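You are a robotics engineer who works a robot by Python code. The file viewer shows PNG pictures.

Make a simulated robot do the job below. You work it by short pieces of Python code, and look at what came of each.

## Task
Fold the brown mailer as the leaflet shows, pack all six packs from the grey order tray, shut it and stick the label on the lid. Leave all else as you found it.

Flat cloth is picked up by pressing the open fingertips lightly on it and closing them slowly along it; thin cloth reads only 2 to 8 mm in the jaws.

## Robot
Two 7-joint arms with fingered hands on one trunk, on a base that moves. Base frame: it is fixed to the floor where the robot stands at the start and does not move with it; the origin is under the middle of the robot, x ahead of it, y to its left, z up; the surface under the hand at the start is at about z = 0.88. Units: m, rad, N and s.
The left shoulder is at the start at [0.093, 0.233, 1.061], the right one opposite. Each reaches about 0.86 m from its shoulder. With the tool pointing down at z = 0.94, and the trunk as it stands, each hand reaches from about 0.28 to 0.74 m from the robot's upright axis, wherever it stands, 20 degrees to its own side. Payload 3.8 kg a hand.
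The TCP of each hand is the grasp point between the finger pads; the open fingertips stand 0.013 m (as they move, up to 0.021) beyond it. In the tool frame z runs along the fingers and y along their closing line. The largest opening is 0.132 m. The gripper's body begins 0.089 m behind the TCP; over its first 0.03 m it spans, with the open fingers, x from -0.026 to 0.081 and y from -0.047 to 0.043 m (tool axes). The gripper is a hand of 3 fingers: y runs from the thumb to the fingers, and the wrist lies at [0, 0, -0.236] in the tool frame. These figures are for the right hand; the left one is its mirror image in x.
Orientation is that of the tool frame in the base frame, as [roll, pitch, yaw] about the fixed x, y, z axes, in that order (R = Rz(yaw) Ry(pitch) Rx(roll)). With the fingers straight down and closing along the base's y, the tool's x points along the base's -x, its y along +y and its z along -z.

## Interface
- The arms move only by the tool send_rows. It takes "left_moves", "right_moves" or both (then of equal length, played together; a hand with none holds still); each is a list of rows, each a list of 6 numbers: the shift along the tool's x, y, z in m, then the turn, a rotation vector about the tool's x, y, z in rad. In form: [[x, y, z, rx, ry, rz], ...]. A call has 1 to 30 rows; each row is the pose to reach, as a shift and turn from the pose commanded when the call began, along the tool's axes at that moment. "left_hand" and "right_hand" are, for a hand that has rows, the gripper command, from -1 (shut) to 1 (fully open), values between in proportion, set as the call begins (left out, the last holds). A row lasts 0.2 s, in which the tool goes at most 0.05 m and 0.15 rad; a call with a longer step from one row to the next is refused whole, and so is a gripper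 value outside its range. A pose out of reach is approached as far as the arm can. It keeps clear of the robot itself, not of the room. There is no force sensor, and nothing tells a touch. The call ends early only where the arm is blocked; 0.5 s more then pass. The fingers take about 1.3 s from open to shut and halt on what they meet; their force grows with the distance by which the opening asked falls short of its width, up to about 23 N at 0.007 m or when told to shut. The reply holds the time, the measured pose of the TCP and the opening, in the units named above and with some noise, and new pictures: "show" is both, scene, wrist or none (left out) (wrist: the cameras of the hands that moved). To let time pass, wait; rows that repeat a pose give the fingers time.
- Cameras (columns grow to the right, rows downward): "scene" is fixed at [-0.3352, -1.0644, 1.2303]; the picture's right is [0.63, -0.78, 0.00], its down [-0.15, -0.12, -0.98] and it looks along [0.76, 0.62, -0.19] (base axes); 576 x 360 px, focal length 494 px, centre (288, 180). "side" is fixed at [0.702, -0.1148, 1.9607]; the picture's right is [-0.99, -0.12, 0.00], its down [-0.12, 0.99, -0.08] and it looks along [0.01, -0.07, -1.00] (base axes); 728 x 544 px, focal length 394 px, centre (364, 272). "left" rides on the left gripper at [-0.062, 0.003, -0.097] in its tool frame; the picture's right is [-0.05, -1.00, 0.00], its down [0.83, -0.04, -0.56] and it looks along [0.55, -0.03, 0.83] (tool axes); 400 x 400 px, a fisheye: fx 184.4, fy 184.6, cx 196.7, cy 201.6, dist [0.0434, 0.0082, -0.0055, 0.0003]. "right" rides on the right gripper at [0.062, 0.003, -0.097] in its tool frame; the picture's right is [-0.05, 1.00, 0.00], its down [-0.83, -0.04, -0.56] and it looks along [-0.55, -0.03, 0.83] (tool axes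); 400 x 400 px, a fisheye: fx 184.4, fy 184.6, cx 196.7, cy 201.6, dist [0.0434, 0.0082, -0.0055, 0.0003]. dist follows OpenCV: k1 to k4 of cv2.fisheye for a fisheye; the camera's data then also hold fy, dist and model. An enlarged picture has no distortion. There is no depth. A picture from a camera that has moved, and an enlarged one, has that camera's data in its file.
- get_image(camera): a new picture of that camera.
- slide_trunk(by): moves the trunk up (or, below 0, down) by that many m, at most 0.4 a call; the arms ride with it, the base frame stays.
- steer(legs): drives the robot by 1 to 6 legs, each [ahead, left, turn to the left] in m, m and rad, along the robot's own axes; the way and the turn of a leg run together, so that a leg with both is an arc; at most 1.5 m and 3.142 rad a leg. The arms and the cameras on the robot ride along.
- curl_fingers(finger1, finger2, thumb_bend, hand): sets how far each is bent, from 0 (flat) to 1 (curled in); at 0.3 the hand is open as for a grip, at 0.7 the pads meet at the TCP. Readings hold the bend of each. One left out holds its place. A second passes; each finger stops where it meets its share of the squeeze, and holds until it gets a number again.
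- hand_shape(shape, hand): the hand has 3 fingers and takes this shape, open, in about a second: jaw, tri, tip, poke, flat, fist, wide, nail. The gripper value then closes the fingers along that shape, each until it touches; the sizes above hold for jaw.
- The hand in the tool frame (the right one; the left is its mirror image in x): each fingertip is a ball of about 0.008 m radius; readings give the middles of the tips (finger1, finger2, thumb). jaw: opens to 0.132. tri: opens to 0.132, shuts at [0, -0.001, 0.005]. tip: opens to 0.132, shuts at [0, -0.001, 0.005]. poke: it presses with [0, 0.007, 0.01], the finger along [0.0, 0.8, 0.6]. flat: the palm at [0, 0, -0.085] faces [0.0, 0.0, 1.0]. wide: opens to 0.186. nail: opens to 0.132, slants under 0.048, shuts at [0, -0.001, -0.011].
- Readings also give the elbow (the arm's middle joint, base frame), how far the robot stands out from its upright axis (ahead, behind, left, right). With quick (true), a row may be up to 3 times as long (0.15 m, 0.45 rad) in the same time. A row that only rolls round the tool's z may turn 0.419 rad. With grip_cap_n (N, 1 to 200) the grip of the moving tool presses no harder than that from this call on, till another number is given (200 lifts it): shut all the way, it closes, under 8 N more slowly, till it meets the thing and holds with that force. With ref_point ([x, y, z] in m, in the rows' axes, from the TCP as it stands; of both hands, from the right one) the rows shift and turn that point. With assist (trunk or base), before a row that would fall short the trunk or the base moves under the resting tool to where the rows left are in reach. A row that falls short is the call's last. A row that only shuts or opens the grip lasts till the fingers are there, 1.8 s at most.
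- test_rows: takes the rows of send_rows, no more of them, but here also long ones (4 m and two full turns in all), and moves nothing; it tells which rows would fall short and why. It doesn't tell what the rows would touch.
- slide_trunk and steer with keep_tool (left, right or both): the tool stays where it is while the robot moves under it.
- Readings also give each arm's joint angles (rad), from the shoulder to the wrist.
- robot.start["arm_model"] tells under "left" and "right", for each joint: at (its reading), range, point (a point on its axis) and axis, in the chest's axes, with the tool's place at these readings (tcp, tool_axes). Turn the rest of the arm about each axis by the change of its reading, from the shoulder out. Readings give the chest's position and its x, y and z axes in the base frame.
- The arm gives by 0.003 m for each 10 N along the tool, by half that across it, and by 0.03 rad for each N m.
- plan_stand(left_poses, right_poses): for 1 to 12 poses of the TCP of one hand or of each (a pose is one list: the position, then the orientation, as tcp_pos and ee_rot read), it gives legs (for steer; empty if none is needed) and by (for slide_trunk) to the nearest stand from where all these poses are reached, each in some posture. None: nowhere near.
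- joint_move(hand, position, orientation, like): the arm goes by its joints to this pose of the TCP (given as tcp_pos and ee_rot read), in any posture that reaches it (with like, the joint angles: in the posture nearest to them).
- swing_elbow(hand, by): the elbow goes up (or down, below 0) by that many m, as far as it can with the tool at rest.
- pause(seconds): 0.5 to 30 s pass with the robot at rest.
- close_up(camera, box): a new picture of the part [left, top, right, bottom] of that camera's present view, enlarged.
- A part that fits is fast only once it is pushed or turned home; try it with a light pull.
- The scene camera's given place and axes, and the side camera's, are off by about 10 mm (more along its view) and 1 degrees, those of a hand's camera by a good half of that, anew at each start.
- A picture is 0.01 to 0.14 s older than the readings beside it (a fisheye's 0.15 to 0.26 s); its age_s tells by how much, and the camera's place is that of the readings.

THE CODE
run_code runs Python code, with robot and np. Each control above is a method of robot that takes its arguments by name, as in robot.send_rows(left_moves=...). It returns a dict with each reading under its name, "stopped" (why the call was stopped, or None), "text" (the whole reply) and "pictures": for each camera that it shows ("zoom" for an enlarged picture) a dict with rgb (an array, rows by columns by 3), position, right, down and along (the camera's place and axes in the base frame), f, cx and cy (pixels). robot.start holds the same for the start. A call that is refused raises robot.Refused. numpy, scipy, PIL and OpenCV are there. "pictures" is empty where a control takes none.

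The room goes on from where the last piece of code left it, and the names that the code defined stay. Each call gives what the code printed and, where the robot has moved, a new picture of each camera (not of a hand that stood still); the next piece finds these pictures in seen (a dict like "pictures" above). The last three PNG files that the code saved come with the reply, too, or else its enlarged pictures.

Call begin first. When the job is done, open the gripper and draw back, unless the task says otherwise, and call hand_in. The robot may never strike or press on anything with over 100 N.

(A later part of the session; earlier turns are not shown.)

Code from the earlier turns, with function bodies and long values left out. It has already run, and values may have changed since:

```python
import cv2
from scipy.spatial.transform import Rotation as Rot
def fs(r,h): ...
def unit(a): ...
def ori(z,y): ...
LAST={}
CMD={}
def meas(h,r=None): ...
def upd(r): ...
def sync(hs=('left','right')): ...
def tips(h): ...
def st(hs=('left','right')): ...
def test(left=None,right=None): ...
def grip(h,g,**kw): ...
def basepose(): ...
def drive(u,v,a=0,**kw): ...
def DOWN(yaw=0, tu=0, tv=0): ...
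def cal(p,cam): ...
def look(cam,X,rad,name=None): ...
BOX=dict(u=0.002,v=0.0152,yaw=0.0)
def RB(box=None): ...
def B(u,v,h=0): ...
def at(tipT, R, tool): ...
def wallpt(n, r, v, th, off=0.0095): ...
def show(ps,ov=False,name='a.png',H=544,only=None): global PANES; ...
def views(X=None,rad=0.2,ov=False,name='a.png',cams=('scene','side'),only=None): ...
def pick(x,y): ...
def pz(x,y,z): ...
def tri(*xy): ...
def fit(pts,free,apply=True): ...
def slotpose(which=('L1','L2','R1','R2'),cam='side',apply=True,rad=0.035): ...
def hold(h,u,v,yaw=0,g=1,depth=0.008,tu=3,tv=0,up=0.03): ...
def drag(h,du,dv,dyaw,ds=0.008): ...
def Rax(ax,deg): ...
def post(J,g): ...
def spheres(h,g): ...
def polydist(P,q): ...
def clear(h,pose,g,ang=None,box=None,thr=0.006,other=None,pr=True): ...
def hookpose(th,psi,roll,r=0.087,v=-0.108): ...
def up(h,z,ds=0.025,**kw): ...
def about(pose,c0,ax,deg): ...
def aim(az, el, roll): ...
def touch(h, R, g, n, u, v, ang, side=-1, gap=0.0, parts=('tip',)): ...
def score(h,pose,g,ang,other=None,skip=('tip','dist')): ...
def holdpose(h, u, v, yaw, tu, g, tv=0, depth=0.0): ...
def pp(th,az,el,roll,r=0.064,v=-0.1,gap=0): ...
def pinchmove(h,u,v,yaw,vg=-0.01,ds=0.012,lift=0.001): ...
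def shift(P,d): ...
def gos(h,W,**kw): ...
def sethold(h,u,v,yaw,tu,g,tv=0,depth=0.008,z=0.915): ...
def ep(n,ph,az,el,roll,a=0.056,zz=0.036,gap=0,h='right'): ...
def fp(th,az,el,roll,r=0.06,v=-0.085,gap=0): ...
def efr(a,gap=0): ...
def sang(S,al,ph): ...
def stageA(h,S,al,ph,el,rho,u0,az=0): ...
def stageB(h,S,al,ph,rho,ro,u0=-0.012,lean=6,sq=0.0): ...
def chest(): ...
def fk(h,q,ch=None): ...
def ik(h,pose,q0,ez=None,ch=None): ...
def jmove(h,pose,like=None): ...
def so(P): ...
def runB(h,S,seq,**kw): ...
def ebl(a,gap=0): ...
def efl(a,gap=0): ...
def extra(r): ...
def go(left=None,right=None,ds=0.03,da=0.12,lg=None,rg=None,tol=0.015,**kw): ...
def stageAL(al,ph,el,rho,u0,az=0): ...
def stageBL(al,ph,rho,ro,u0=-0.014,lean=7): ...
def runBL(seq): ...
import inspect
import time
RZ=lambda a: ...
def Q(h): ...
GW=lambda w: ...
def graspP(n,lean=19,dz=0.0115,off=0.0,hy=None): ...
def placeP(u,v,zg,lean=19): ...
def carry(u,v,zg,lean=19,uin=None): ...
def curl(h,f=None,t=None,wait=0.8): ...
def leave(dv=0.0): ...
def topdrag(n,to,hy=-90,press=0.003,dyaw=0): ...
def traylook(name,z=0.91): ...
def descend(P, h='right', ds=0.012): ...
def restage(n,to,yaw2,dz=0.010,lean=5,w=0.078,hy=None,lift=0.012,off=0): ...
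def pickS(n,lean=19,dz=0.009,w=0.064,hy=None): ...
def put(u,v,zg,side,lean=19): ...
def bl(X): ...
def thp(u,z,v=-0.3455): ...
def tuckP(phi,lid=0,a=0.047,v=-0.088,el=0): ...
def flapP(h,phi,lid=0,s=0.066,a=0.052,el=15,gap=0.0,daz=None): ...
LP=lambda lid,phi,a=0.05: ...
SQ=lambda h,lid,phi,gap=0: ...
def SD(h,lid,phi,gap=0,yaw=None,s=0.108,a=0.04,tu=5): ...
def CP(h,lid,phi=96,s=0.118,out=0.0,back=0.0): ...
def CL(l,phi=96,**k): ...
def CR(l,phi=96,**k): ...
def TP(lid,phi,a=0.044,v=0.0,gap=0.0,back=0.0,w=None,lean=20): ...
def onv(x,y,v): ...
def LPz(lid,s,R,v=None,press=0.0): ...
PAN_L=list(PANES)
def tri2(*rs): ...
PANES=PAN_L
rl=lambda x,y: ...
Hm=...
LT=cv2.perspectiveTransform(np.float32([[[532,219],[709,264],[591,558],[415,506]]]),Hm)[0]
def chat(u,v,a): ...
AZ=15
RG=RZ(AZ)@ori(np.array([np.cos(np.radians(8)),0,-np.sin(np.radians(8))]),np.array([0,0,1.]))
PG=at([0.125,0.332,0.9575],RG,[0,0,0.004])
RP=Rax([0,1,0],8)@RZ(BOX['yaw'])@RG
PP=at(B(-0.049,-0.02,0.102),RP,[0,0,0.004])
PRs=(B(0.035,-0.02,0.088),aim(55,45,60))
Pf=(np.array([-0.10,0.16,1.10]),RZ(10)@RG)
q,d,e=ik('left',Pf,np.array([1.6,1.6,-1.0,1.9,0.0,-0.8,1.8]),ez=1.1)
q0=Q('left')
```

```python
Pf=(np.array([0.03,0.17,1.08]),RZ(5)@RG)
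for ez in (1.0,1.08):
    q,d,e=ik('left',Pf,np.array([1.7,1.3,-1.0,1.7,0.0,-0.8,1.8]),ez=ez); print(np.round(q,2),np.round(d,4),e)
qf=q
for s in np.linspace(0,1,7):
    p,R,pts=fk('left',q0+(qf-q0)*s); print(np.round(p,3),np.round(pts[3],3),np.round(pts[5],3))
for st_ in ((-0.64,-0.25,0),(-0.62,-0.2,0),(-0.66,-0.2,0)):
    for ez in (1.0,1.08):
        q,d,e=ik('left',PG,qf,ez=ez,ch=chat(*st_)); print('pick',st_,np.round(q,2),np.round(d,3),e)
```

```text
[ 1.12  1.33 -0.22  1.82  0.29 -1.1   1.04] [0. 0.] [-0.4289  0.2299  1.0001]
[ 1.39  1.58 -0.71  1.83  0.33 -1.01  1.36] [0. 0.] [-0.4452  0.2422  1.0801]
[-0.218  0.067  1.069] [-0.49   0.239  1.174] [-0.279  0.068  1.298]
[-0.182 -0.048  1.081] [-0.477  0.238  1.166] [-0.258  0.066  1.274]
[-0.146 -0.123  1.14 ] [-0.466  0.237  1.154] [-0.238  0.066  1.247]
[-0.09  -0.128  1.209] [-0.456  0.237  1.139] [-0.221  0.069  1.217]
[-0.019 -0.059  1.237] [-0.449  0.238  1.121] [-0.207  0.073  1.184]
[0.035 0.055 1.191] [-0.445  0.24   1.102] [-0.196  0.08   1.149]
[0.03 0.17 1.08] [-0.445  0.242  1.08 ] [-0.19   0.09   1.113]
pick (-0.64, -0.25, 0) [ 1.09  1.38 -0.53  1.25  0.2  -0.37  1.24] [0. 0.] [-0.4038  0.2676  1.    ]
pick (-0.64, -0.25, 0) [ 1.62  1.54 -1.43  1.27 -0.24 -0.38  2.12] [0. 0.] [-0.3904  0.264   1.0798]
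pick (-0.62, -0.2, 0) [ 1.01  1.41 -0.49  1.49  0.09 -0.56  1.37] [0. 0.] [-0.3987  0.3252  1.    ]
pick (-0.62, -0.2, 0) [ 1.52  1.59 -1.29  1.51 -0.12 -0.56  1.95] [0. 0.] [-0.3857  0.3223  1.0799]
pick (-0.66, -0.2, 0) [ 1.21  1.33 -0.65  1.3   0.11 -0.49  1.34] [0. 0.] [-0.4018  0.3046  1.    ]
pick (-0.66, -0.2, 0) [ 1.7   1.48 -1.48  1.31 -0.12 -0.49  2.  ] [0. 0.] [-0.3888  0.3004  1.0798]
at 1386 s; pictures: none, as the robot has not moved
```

```python
jmove('left',Pf,like=qf); st(['left'])
if abs(Q('left')[4]-0.33)<0.8 and Q('left')[5]<0:
    drive(-0.655,-0.22,0); sync(); st()
    pre=(PG[0]+[-0.055,0,0.0],PG[1])
    W=[(np.array([0.04,0.30,1.02]),RG),pre]
    r=test(left=W+[PG])
    if r['text'].startswith('every'):
        ok=go(left=W,lg=GW(0.026),ds=0.02); st(['left']); print(tips('left'))
views(np.array([0.10,0.332,0.957]),0.08,cams=('scene','left'),name='d7.png'); time.sleep(0.3)
```

```text
None
left p [0.0298 0.1705 1.0805] err_mm [0. 0. 0.] rot [0. 0. 0.] w 0.0 elb [-0.447  0.237  1.094] q [1.515, 1.625, -0.869, 1.836, 0.349, -0.991, 1.414]
base [-0.6553 -0.2209  0.0033] None
left p [0.0502 0.2329 1.0786] err_mm [0. 0. 0.] rot [0. 0. 0.] w 0.0 elb [-0.43   0.305  1.094] q [1.513, 1.625, -0.869, 1.836, 0.349, -0.991, 1.414]
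right p [-0.2064 -0.3699  1.0586] err_mm [0. 0. 0.] rot [0. 0. 0.] w 0.0752 elb [-0.337 -0.644  1.199] q [2.365, 1.25, -1.138, 2.019, 1.874, -1.778, 0.305]
every row is in reach
left fingertips at the last pose, as now bent (base frame): [[0.801, 0.29, 0.96], [0.801, 0.314, 0.961], [0.799, 0.302, 0.959]]
left p [0.0653 0.3326 0.9592] err_mm [-0.8  1.6  1.1] rot [ 0.003  0.004 -0.002] w 0.026 elb [-0.45   0.317  1.059] q [1.159, 1.618, -0.85, 1.545, -0.058, -0.517, 1.789]
[[0.0757 0.3229 0.9795]
 [0.0703 0.346  0.9791]
 [0.066  0.3334 0.9367]]
Traceback (most recent call last):
  File "code161", line 10, in <module>
    views(np.array([0.10,0.332,0.957]),0.08,cams=('scene','left'),name='d7.png'); time.sleep(0.3)
    ~~~~~^^^^^^^^^^^^^^^^^^^^^^^^^^^^^^^^^^^^^^^^^^^^^^^^^^^^^^^^^^^^^^^^^^^^^^^
  File "code20", line 12, in views
    ps=[look(cm,X,rad*(0.8 if cm=='scene' else 1)) for cm in cams]; show(ps,ov,name,only=only); return ps
        ~~~~^^^^^^^^^^^^^^^^^^^^^^^^^^^^^^^^^^^^^^
  File "code13", line 20, in look
    p=I(cam); u,v=projN(p,X)[0]; s=p['f']*rad/np.linalg.norm(np.array(X)-p['position'])
  File "code13", line 9, in I
    def I(cam): return cal(img(cam),cam)
                           ~~~^^^^^
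TypeError: 'numpy.ndarray' object is not callable
at 1395 s; pictures: scene, right, left, side
```

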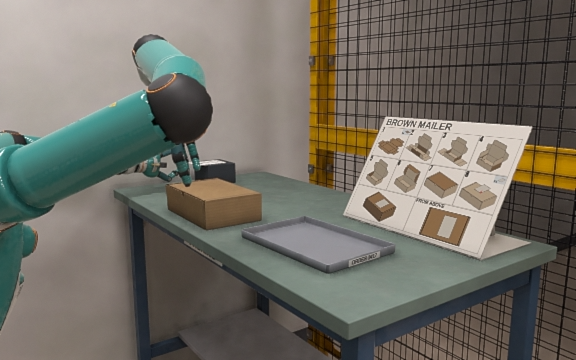

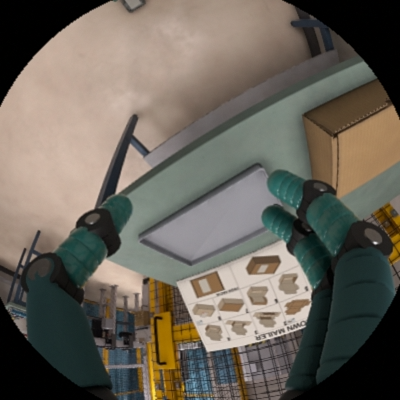

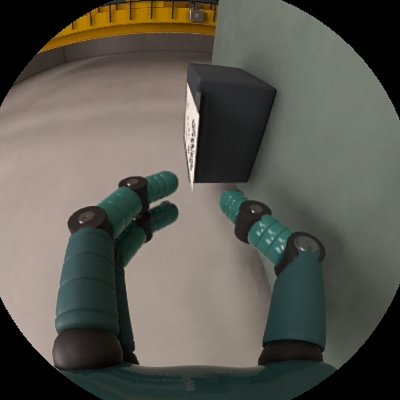

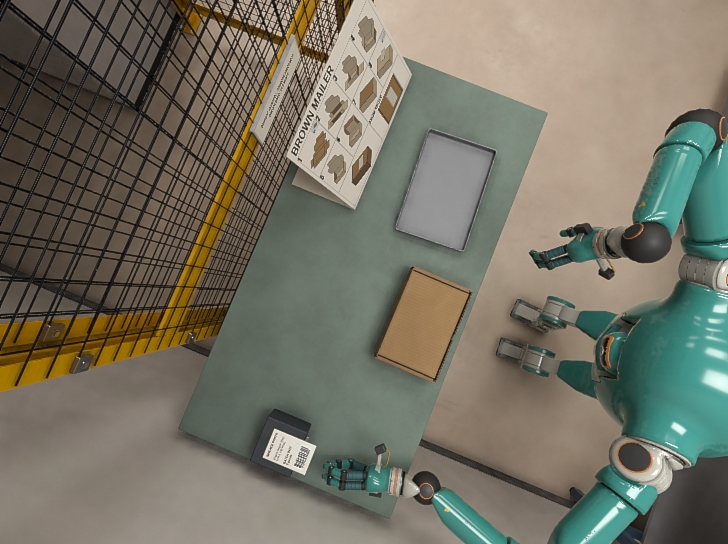

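```python
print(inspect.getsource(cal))
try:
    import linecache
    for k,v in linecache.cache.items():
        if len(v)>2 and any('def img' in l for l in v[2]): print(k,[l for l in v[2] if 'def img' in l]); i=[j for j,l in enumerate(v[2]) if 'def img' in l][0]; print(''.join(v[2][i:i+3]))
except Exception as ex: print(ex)
def img(cam): return robot.get_image(camera=cam)['pictures'][cam]
views(np.array([0.125,0.332,0.957]),0.06,cams=('side','left'),name='d7.png'); time.sleep(0.3)
```

```text
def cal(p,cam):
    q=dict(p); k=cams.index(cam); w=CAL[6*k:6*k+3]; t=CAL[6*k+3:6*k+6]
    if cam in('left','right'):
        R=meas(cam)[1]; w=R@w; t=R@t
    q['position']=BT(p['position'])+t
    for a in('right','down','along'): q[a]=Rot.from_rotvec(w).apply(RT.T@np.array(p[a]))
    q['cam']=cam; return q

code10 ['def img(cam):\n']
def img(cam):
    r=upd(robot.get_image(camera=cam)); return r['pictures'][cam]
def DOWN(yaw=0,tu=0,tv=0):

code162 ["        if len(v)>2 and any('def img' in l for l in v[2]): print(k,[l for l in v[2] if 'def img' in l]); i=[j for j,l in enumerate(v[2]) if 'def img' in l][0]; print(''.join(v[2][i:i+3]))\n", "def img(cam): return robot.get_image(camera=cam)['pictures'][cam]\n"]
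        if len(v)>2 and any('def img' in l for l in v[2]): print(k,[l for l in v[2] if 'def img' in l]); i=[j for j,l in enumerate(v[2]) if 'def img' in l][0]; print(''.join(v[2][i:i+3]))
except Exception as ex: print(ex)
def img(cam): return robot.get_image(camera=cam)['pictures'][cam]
at 1395 s; pictures: d7.png
```

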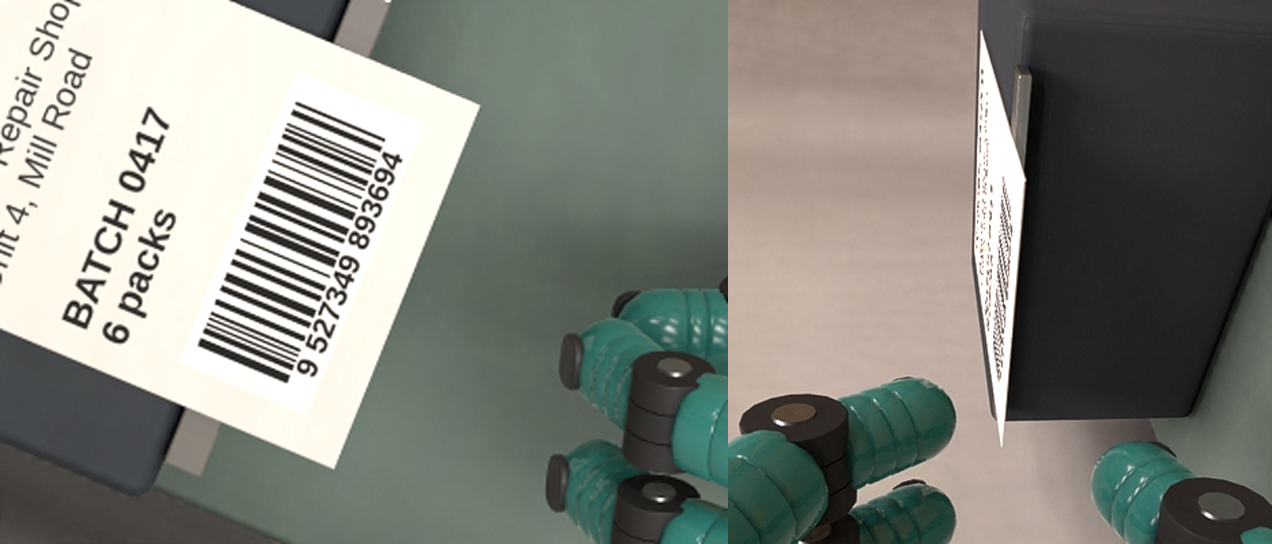

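```python
def img(cam):
    r=upd(robot.get_image(camera=cam)); return r['pictures'][cam]
c1=tri((480,104),(1025,181)); c2=tri((334,468),(1001,446)); c3=tri2(pick(981,30),(PAN_L[1][2]['position'],unit(np.array([0.2292,0.2945,0.955])-PAN_L[1][2]['position'])))
cm=(c1+c2)/2; print(cm)
PG=at(cm+[0.0105,0,0.001],RG,[0,0,0.004]); print(PG[0])
ok=go(left=(PG[0]+[-0.02,0,0],RG),ds=0.012); e=meas('left')[0]-CMD['left'][0]; print(e)
ok=ok and go(left=(PG[0]-e*0.7,RG),ds=0.006); st(['left']); print(tips('left'))
views(cm+[0.01,0,0],0.06,cams=('side','left'),name='d7.png'); time.sleep(0.3)
```

```text
tri [0.1158 0.2956 0.9553] res mm [np.float64(1.4), np.float64(1.4)]
tri [0.1151 0.3704 0.9561] res mm [np.float64(1.4), np.float64(1.4)]
[0.229  0.2961 0.9549] [1.5, 1.5]
[0.1154 0.333  0.9557]
[0.1221 0.332  0.9573]
[-0.0028  0.0004  0.0016]
left p [0.1218 0.3324 0.9572] err_mm [-2.3  0.7  1.1] rot [ 0.002  0.002 -0.   ] w 0.026 elb [-0.399  0.293  1.035] q [1.34, 1.428, -0.939, 1.265, 0.012, -0.422, 1.621]
[[0.1322 0.3228 0.9775]
 [0.1267 0.3459 0.9771]
 [0.1224 0.3333 0.9347]]
at 1397 s; pictures: scene, left, side, d7.png
```

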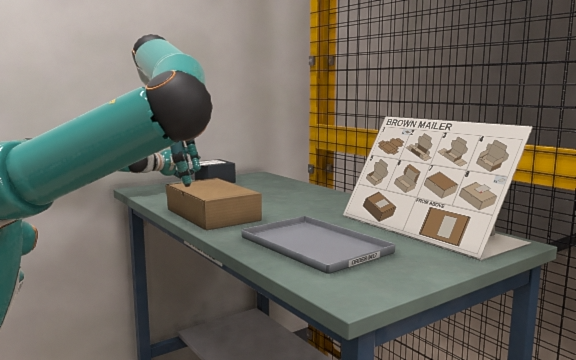

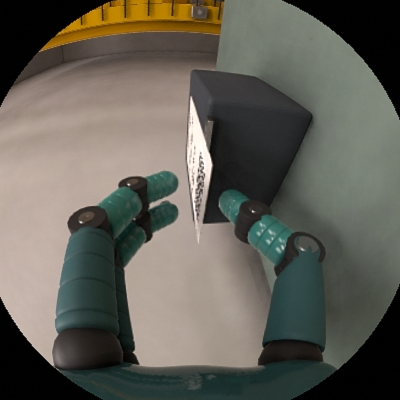

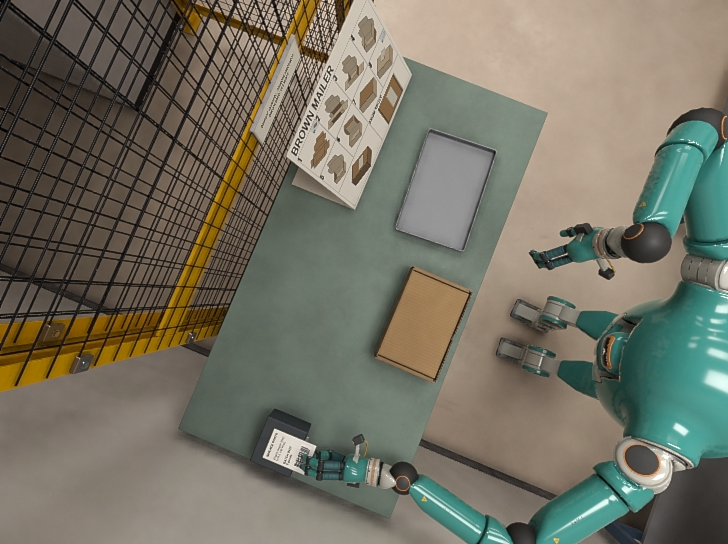

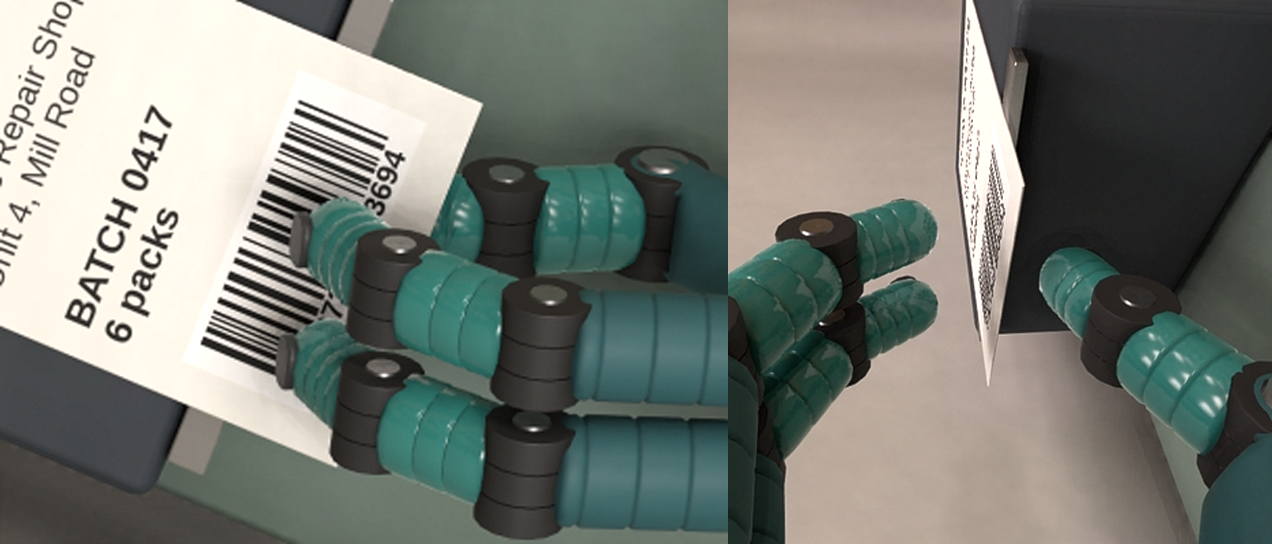

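```python
grip('left',-1,grip_cap_n=12); upd(robot.pause(seconds=0.6)); fs(LAST,'left'); print(tips('left'))
p1=look('left',cm+[0.03,0,0],0.07)
P=CMD['left']; ok=go(left=(P[0]+[-0.004,0,0.012],P[1]),ds=0.003); fs(LAST,'left'); st(['left'])
p2=look('left',cm+[0.03,0,0.01],0.07); p3=look('side',cm+[0.05,0,0],0.09); show([p1,p2,p3],name='d7.png',H=500); time.sleep(0.3)
```

```text
left [0.71, 0.71, 0.7] [[-0.0119, 0.0041, 0.0048], [0.0123, 0.0057, 0.0037], [0.0, -0.0078, 0.0034]] 0.0 None
[[0.1299 0.3222 0.9606]
 [0.1229 0.3454 0.9625]
 [0.1239 0.333  0.9491]]
left [0.71, 0.71, 0.7] [[-0.0119, 0.0041, 0.0048], [0.0123, 0.0057, 0.0037], [0.0, -0.0078, 0.0034]] 0.0 None
left p [0.1182 0.3318 0.9681] err_mm [-1.8  0.1  0. ] rot [ 0.002  0.002 -0.   ] w 0.0 elb [-0.403  0.292  1.043] q [1.351, 1.454, -0.946, 1.297, 0.045, -0.436, 1.604]
at 1402 s; pictures: scene, left, side, d7.png
```

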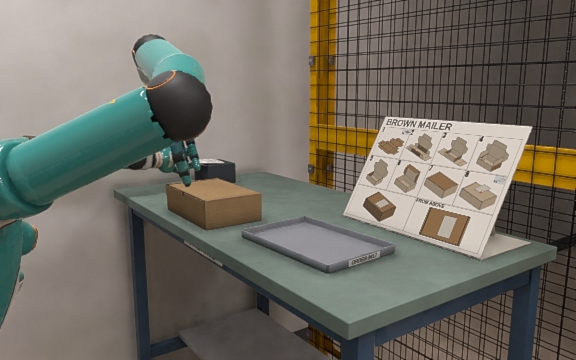

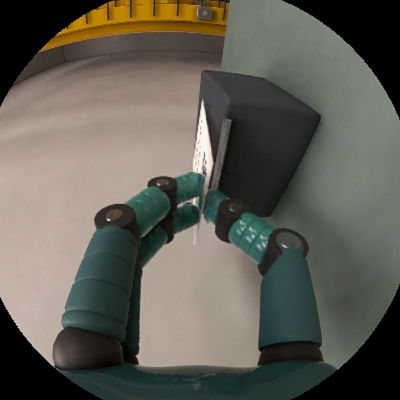

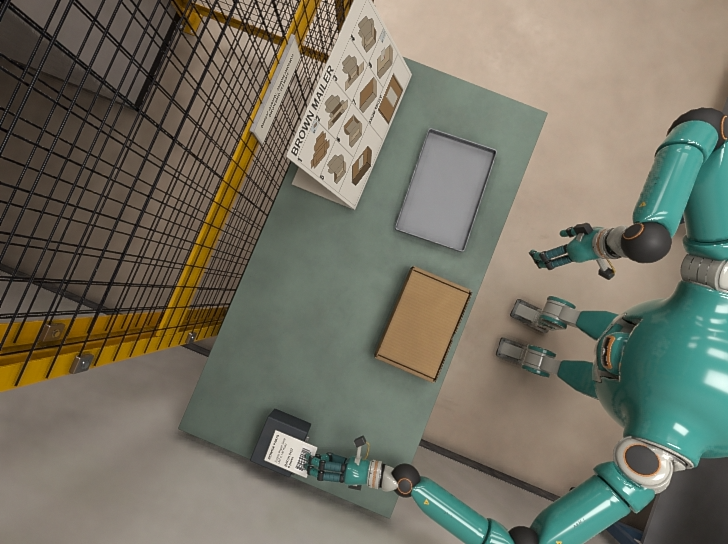

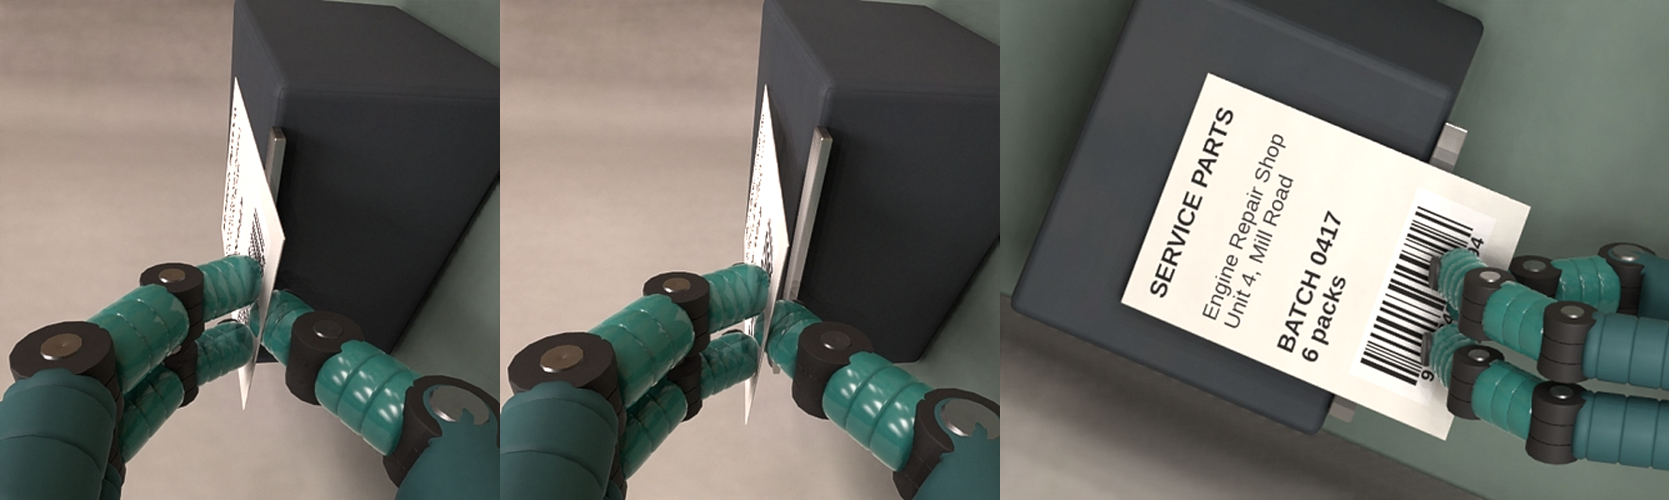

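```python
P=CMD['left']; ok=go(left=[(P[0]+[-0.004,0,0.02],P[1]),(P[0]+[-0.01,0,0.06],P[1])],ds=0.005); fs(LAST,'left'); st(['left'])
upd(robot.pause(seconds=1.0))
X=CMD['left'][0]+[0.05,0,-0.01]
views(X,0.085,cams=('side','left'),name='d7.png'); time.sleep(0.3)
```

```text
left [0.72, 0.71, 0.7] [[-0.0116, 0.0027, 0.0047], [0.0127, 0.0078, 0.0046], [0.0, -0.0078, 0.0034]] 0.0 None
left p [0.1075 0.3318 1.0291] err_mm [-2.5  0.1  1. ] rot [ 0.002  0.002 -0.   ] w 0.0 elb [-0.412  0.301  1.078] q [1.478, 1.553, -1.007, 1.365, 0.279, -0.457, 1.429]
at 1406 s; pictures: scene, left, side, d7.png
```

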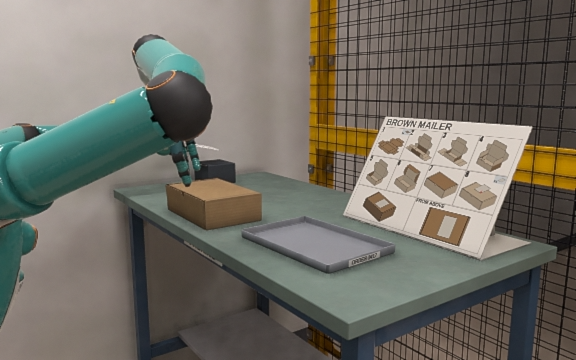

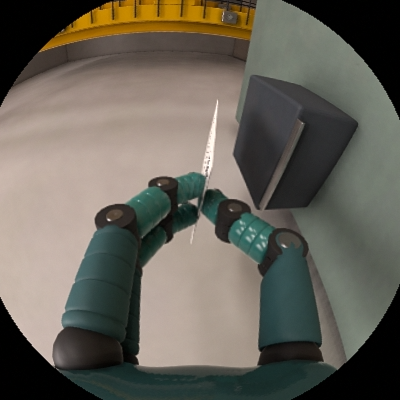

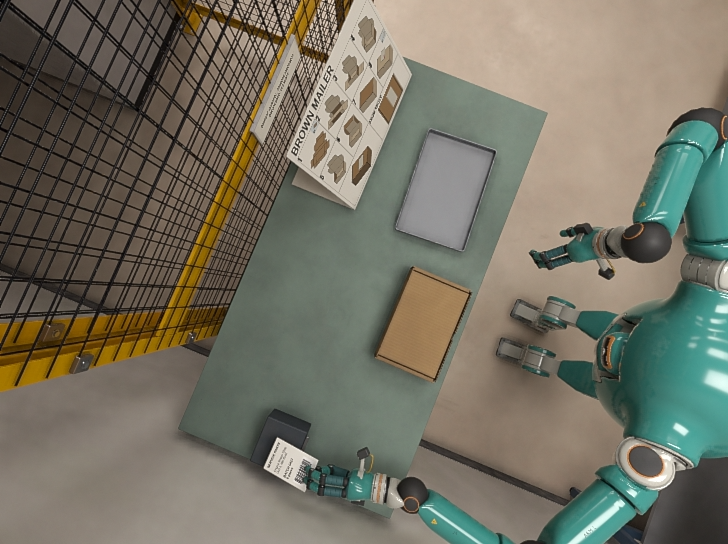

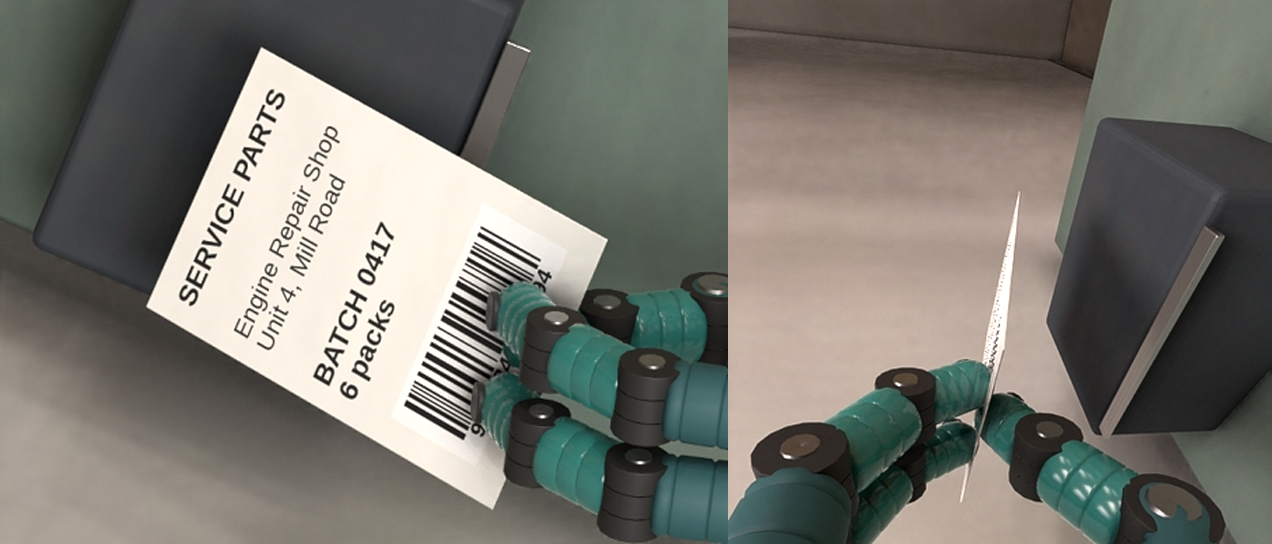

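```python
nr=tri((607,239),(1003,350)); nl=tri((493,508),(962,501)); fr=tri((261,47),(1019,191))
print(np.linalg.norm(nr-nl),np.linalg.norm(nr-fr),unit(nl-nr)@unit(fr-nr))
def labelpose(nr,nl,fr):
    eu=unit(fr-nr); ev=nl-nr; ev=unit(ev-eu*(ev@eu)); return ((nl+fr)/2,np.column_stack([eu,ev,np.cross(eu,ev)]))
Lc,LR=labelpose(nr,nl,fr); print(Lc,Rot.from_matrix(LR).as_euler('xyz',degrees=True)); print(Lc-LR@[0.0565,0,0]*-1+LR@[0,0.038,0],pz(147,306,fr[2]+(nl[2]-nr[2])))
p,R=meas('left'); LH=(R.T@(Lc-p),R.T@LR); print(LH[0])
print([np.round(LR.T@(t-Lc),4) for t in tips('left')])
views(B(0,0,0.075),0.16,cams=('side','scene'),name='d8.png',ov=True); time.sleep(0.3)
```

```text
tri [0.1005 0.2963 1.0267] res mm [np.float64(2.0), np.float64(2.0)]
tri [0.1014 0.3704 1.0326] res mm [np.float64(2.1), np.float64(2.1)]
tri [0.2112 0.2961 0.9999] res mm [np.float64(2.1), np.float64(2.1)]
0.07434858399678718 0.11394107165353683 -0.008320663155851674
[0.1563 0.3332 1.0163] [ 4.6111 13.598  -0.1179]
[0.212  0.371  1.0059] [0.2131 0.3687 1.0058]
[-0.0114 -0.0059  0.0489]
[array([-0.0433, -0.0109,  0.0055]), array([-0.0501,  0.0129,  0.0073]), array([-0.0465, -0.0014, -0.0065])]
at 1406 s; pictures: d8.png
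```

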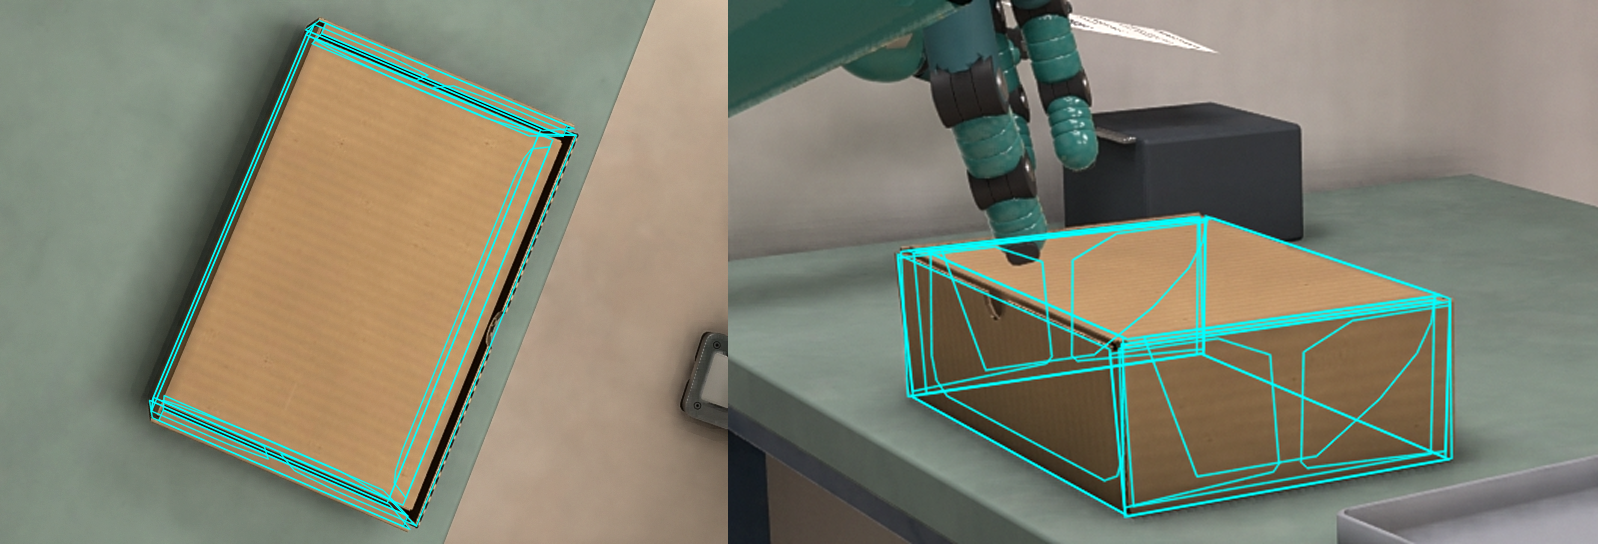

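```python
ZL=0.9585
def labP(slope,dz=0.0,du=0.0,dv=0.0,dyaw=0.0):
    Rl=RB()@RZ(dyaw)@Rax([0,1,0],slope); far=B(0.001+0.057+du,-0.020+dv); far[2]=ZL+dz
    c=far-Rl@np.array([0.057,0,0]); R=Rl@LH[1].T; return (c-R@LH[0],R)
for sl in (15,18,21,24): print(sl,np.round(labP(sl)[0],3),end=''); clear('left',labP(sl),(-0.95,-0.9),thr=0.008)
R0=CMD['left'][1]
ok=go(left=[(np.array([0.06,0.25,1.06]),R0),(np.array([0.02,0.12,1.07]),R0)],right=[(np.array([-0.18,-0.48,1.08]),DOWN(0,15)),(np.array([-0.15,-0.58,1.08]),DOWN(0,20))],ds=0.02,rg=None)
if ok:
    drive(-0.66,-0.32,0); sync(); st()
    r=upd(robot.steer(legs=[[0,0,0.42]],keep_tool='left')); print(r['stopped'],basepose()); sync(); st()
fs(LAST,'left')
test(left=[labP(20,0.05),labP(20)])
```

```text
15 [-0.065 -0.108  0.987]    thmid/front:-7 thmid/tuck:-2 thmid/lid:-2 thdist/lid:4 thprox/front:6 thdist/tuck:6
18 [-0.064 -0.108  0.993]    thmid/front:1 thmid/tuck:4 thmid/lid:4
21 [-0.062 -0.108  0.998]    thmid/front:7
24 [-0.06  -0.108  1.003]    
base [-0.6637 -0.3208 -0.0007] None
left p [0.0127 0.0174 1.0695] err_mm [0. 0. 0.] rot [0. 0. 0.] w 0.0 elb [-0.403  0.187  1.092] q [1.595, 1.511, -0.955, 2.079, 0.274, -1.241, 1.497]
right p [-0.155  -0.6803  1.0799] err_mm [0. 0. 0.] rot [0. 0. 0.] w 0.0752 elb [-0.451 -0.842  1.175] q [2.154, 1.703, -1.082, 1.824, 1.768, -1.71, -0.906]
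None [-0.6658 -0.3265  0.4153]
left p [0.0135 0.0199 1.0708] err_mm [0. 0. 0.] rot [0. 0. 0.] w 0.0 elb [-0.438  0.148  1.052] q [1.845, 0.817, -1.058, 1.642, 0.206, -1.101, 1.299]
right p [-0.0536 -0.4423  1.0807] err_mm [0. 0. 0.] rot [0. 0. 0.] w 0.0752 elb [-0.259 -0.709  1.174] q [2.149, 1.703, -1.086, 1.826, 1.766, -1.705, -0.906]
left [0.72, 0.71, 0.7] [[-0.012, 0.0035, 0.0038], [0.0123, 0.0058, 0.0034], [0.0, -0.0078, 0.0034]] 0.0 None
every row is in reach
left fingertips at the last pose, as now bent (base frame): [[0.507, -0.084, 0.998], [0.508, -0.06, 1.0], [0.503, -0.072, 0.988]]
at 1415 s; pictures: scene, right, left, side
```

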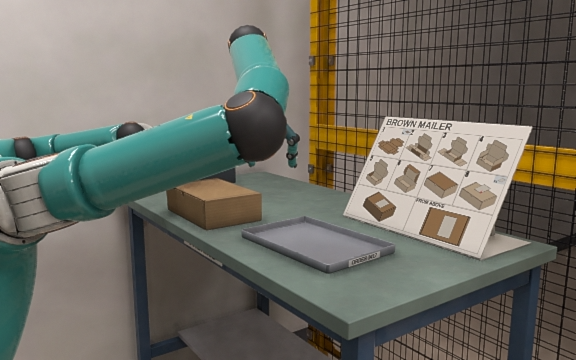

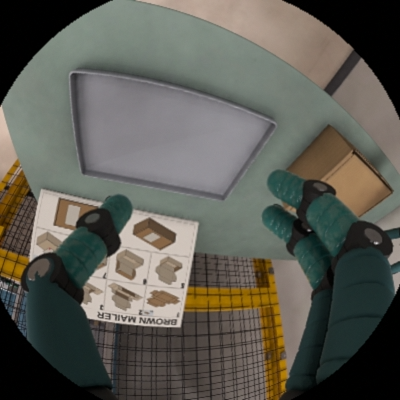

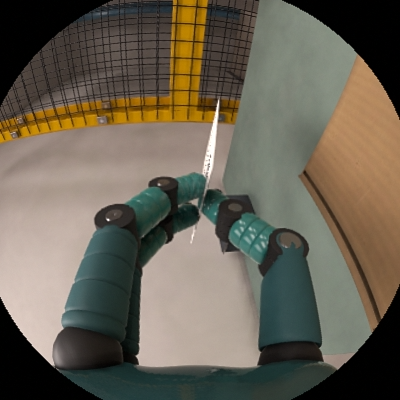

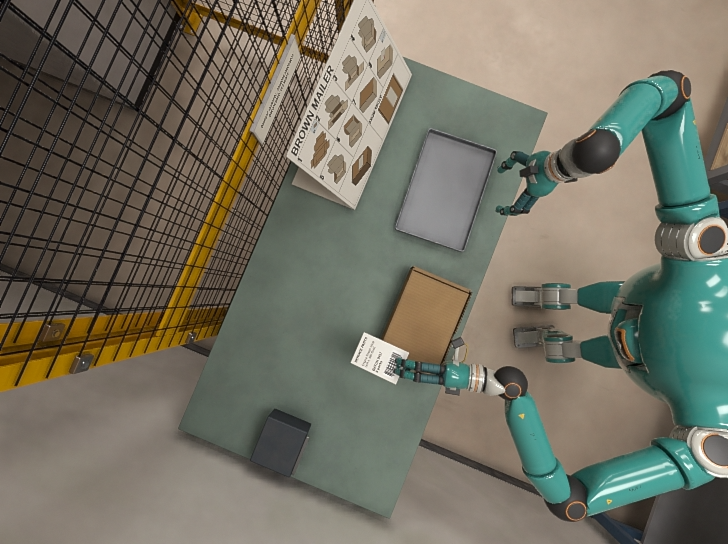

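```python
SL=20
ok=go(left=[labP(SL,0.06),labP(SL,0.012)],ds=0.015); upd(robot.pause(seconds=0.6)); st(['left']); fs(LAST,'left')
views(B(0,0,0.085),0.15,cams=('side',),name='d8.png'); PS=PANES[0][2]
show([PS],name='d8.png',H=900); PANS=list(PANES)
pl=look('left',B(0.0,-0.02,0.1),0.08); show([pl],name='d7.png',H=700); PANL=list(PANES); time.sleep(0.3)
```

```text
left p [-0.063  -0.1102  1.0091] err_mm [-0.6 -2.2  0.9] rot [-0.002 -0.005 -0.002] w 0.0 elb [-0.405  0.103  1.03 ] q [1.831, 0.63, -1.126, 1.92, 0.185, -1.545, 1.447]
left [0.72, 0.71, 0.7] [[-0.0116, 0.003, 0.0048], [0.0123, 0.0058, 0.0034], [0.0002, -0.0075, 0.004]] 0.0 None
at 1419 s; pictures: scene, left, side, d8.png, d7.png
```

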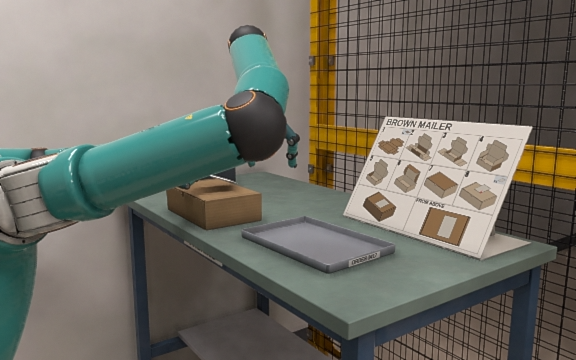

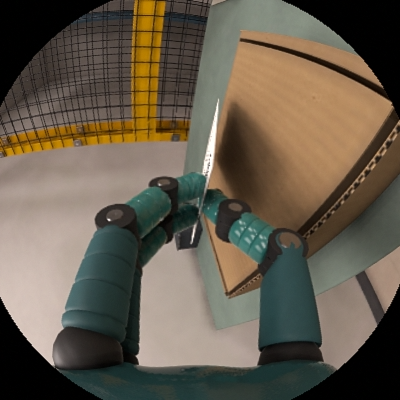

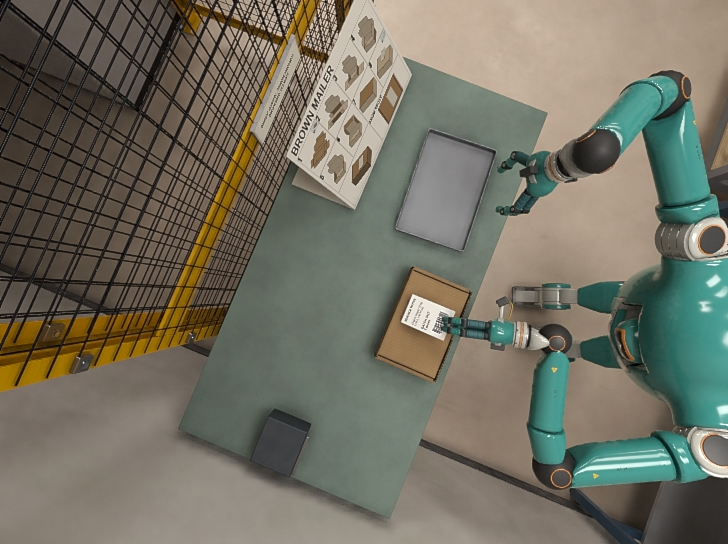

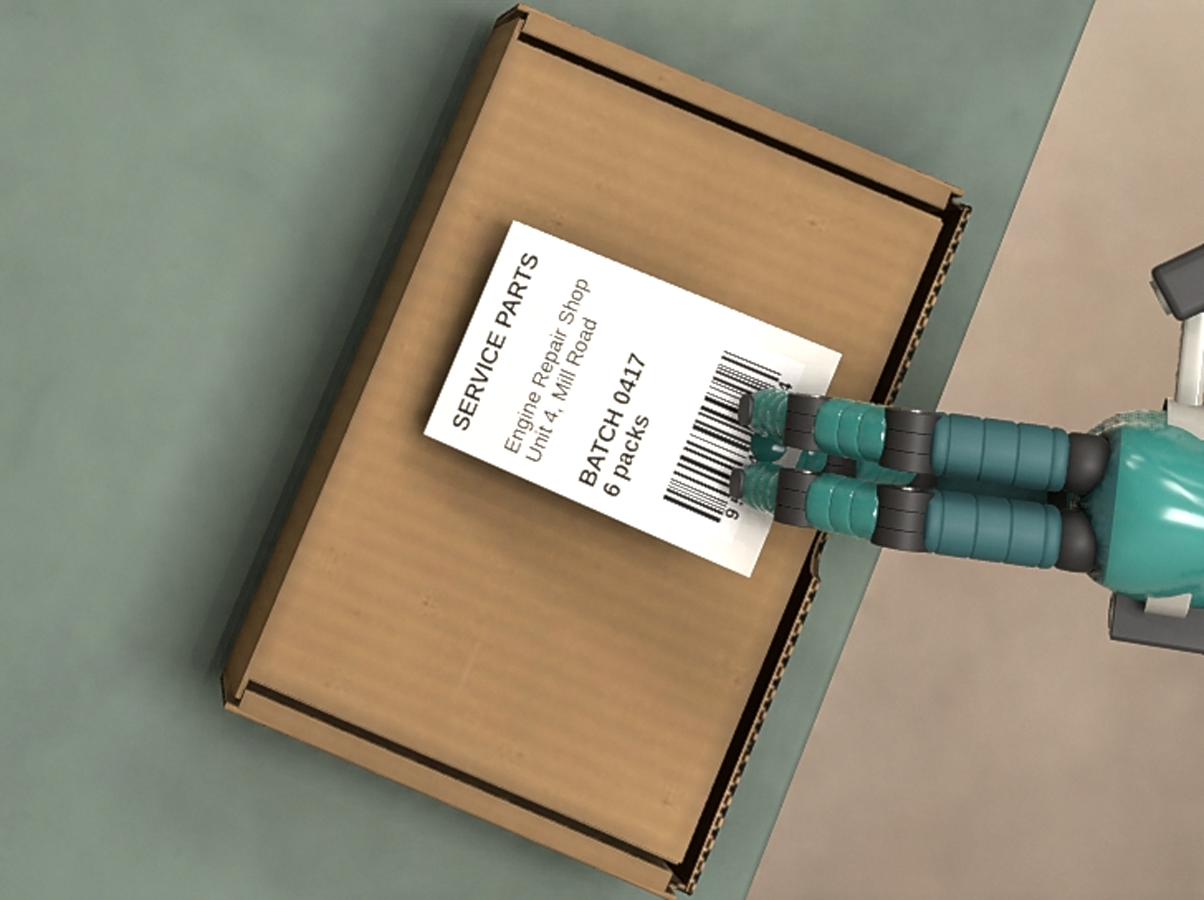

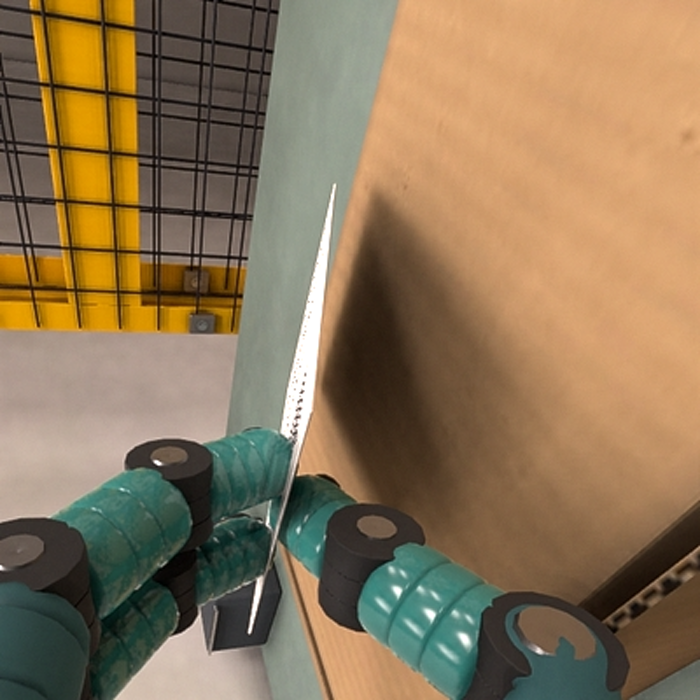

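```python
def rs(x,y):
    global PANES; PANES=PANS; return pick(x,y)
def rl_(x,y):
    global PANES; PANES=PANL; return pick(x,y)
fr=tri2(rs(513,220),rl_(335,183)); nr=tri2(rs(842,353),rl_(312,412)); nl=tri2(rs(750,577),rl_(249,634))
PANES=PANS
print('label',bl(fr),bl(pz(424,434,fr[2])),bl(pz(513,220,fr[2])),bl(nr),bl(nl))
print('lid',[bl(pz(x,y,z)) for x,y,z in ((519,41,0.9595),(941,219,0.957),(677,862,0.957),(250,680,0.9595))])
print('outer',[bl(pz(x,y,0.9585)) for x,y in ((523,4),(964,191),(672,897),(225,708))])
RPR=RB()@RZ(55)@DOWN(0,28); SFs={nm:c for nm,c,r in spheres('right',-0.9) if nm.endswith('tip')}
def prP(u,v,h,R=RPR):
    X=B(u,v); X[2]=ZL+0.008+h; return at(X,R,SFs['f1tip'])
Pp=prP(0.053,-0.02,0.003); print([np.round(bl(Pp[0]+Pp[1]@c),4) for c in SFs.values()])
clear('right',Pp,-0.9,other=('left',labP(SL),-1),thr=0.025)
test(right=[(np.array([0.0,-0.3,1.08]),RZ(30)@DOWN(0,25)),prP(0.053,-0.02,0.05),Pp])
```

```text
[ 0.0359 -0.1469  0.9709] [0.8, 0.8]
[-0.0708 -0.1445  1.0097] [0.5, 0.5]
[-0.0699 -0.0683  1.0103] [0.2, 0.2]
label [ 0.0563 -0.0584  0.0874] [0.0559 0.018  0.0874] [ 0.0561 -0.0577  0.0874] [-0.0505 -0.058   0.1262] [-0.0508  0.0182  0.1268]
lid [array([ 0.076, -0.114,  0.076]), array([-0.0759, -0.1147,  0.0735]), array([-0.0758,  0.1142,  0.0735]), array([0.0761, 0.1147, 0.076 ])]
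outer [array([ 0.0795, -0.1261,  0.075 ]), array([-0.0791, -0.1261,  0.075 ]), array([-0.0782,  0.1251,  0.075 ]), array([0.08  , 0.1265, 0.075 ])]
[array([ 0.053, -0.02 ,  0.086]), array([ 0.0652, -0.0026,  0.0973]), array([ 0.0701, -0.0199,  0.093 ])]
    f1tip/lid:2 f1dist/lid:4 thtip/lid:9 thtip/back:13 thdist/lid:13 f2tip/lid:13 thdist/back:15 f2dist/lid:16 f1mid/lid:19
every row is in reach
right fingertips at the last pose, as now bent (base frame): [[0.573, -0.068, 0.97], [0.59, -0.054, 0.981], [0.638, -0.133, 0.977]]
at 1419 s; pictures: scene, side
```

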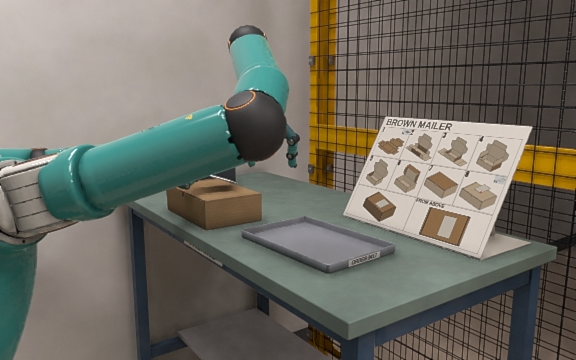

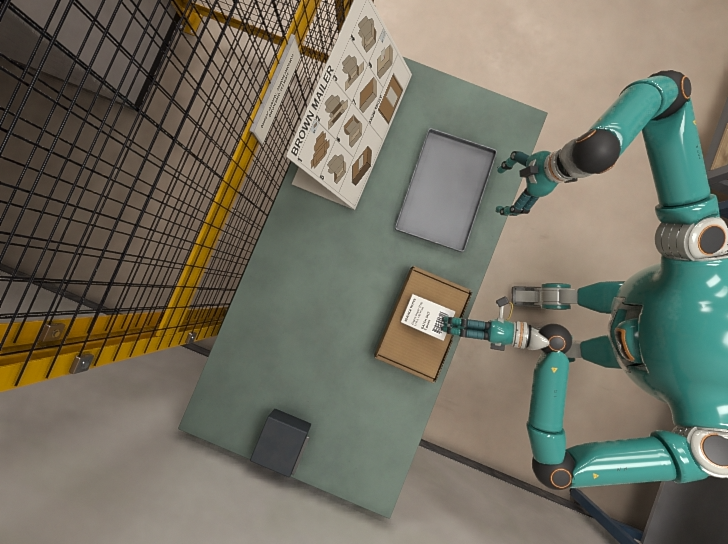

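```python
ok=go(right=[(np.array([0.0,-0.3,1.08]),RZ(30)@DOWN(0,25)),prP(0.053,-0.02,0.05)],rg=-0.9,ds=0.025); st(['right'])
ok=ok and go(left=labP(SL,0.0005),ds=0.003); st(['left']); fs(LAST,'left')
ok=ok and go(right=prP(0.053,-0.02,0.014),ds=0.01); e=meas('right')[0]-CMD['right'][0]; print(np.round(e*1000,1),[bl(t) for t in tips('right')])
t1=bl(tips('right')[0]); du_,dv_=0.053-(t1[0]-0.053)*0.8,-0.02-(t1[1]+0.02)*0.8
ok=ok and go(right=prP(du_,dv_,0.004),ds=0.002); st(); print([bl(t) for t in tips('right')])
pl=look('left',B(0.03,-0.02,0.09),0.06); p2=look('side',B(0.0,-0.02,0.08),0.1); show([pl,p2],name='d7.png',H=600); time.sleep(0.3)
```

```text
right p [ 0.0447 -0.1065  1.0267] err_mm [ 0.8 -0.8  0.5] rot [ 0.002 -0.002 -0.001] w 0.0067 elb [-0.177 -0.432  1.144] q [2.142, 0.77, -1.11, 0.953, 1.501, -1.4, -1.421]
left p [-0.0622 -0.1084  0.9981] err_mm [ 0.2 -0.4  1.4] rot [-0.    -0.004 -0.003] w 0.0 elb [-0.407  0.099  1.021] q [1.801, 0.625, -1.141, 1.915, 0.155, -1.529, 1.461]
left [0.72, 0.71, 0.7] [[-0.0116, 0.003, 0.0048], [0.0123, 0.0058, 0.0034], [0.0002, -0.0075, 0.004]] 0.0 None
[ 1.  -0.7  0.5] [array([ 0.051 , -0.0181,  0.0975]), array([ 0.0631, -0.0009,  0.1088]), array([ 0.0754, -0.0229,  0.1033])]
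left p [-0.062  -0.1083  0.9979] err_mm [ 0.4 -0.2  1.2] rot [-0.001 -0.002 -0.002] w 0.0 elb [-0.413  0.102  1.022] q [1.794, 0.625, -1.145, 1.911, 0.152, -1.525, 1.464]
right p [ 0.0458 -0.1067  0.9814] err_mm [0.4 0.5 1.2] rot [-0.     0.001 -0.002] w 0.0067 elb [-0.171 -0.445  1.125] q [2.059, 0.794, -1.147, 1.037, 1.489, -1.311, -1.379]
[array([ 0.0519, -0.0185,  0.0882]), array([ 0.0641, -0.0012,  0.0995]), array([ 0.0763, -0.0233,  0.094 ])]
at 1426 s; pictures: scene, right, left, side, d7.png
```

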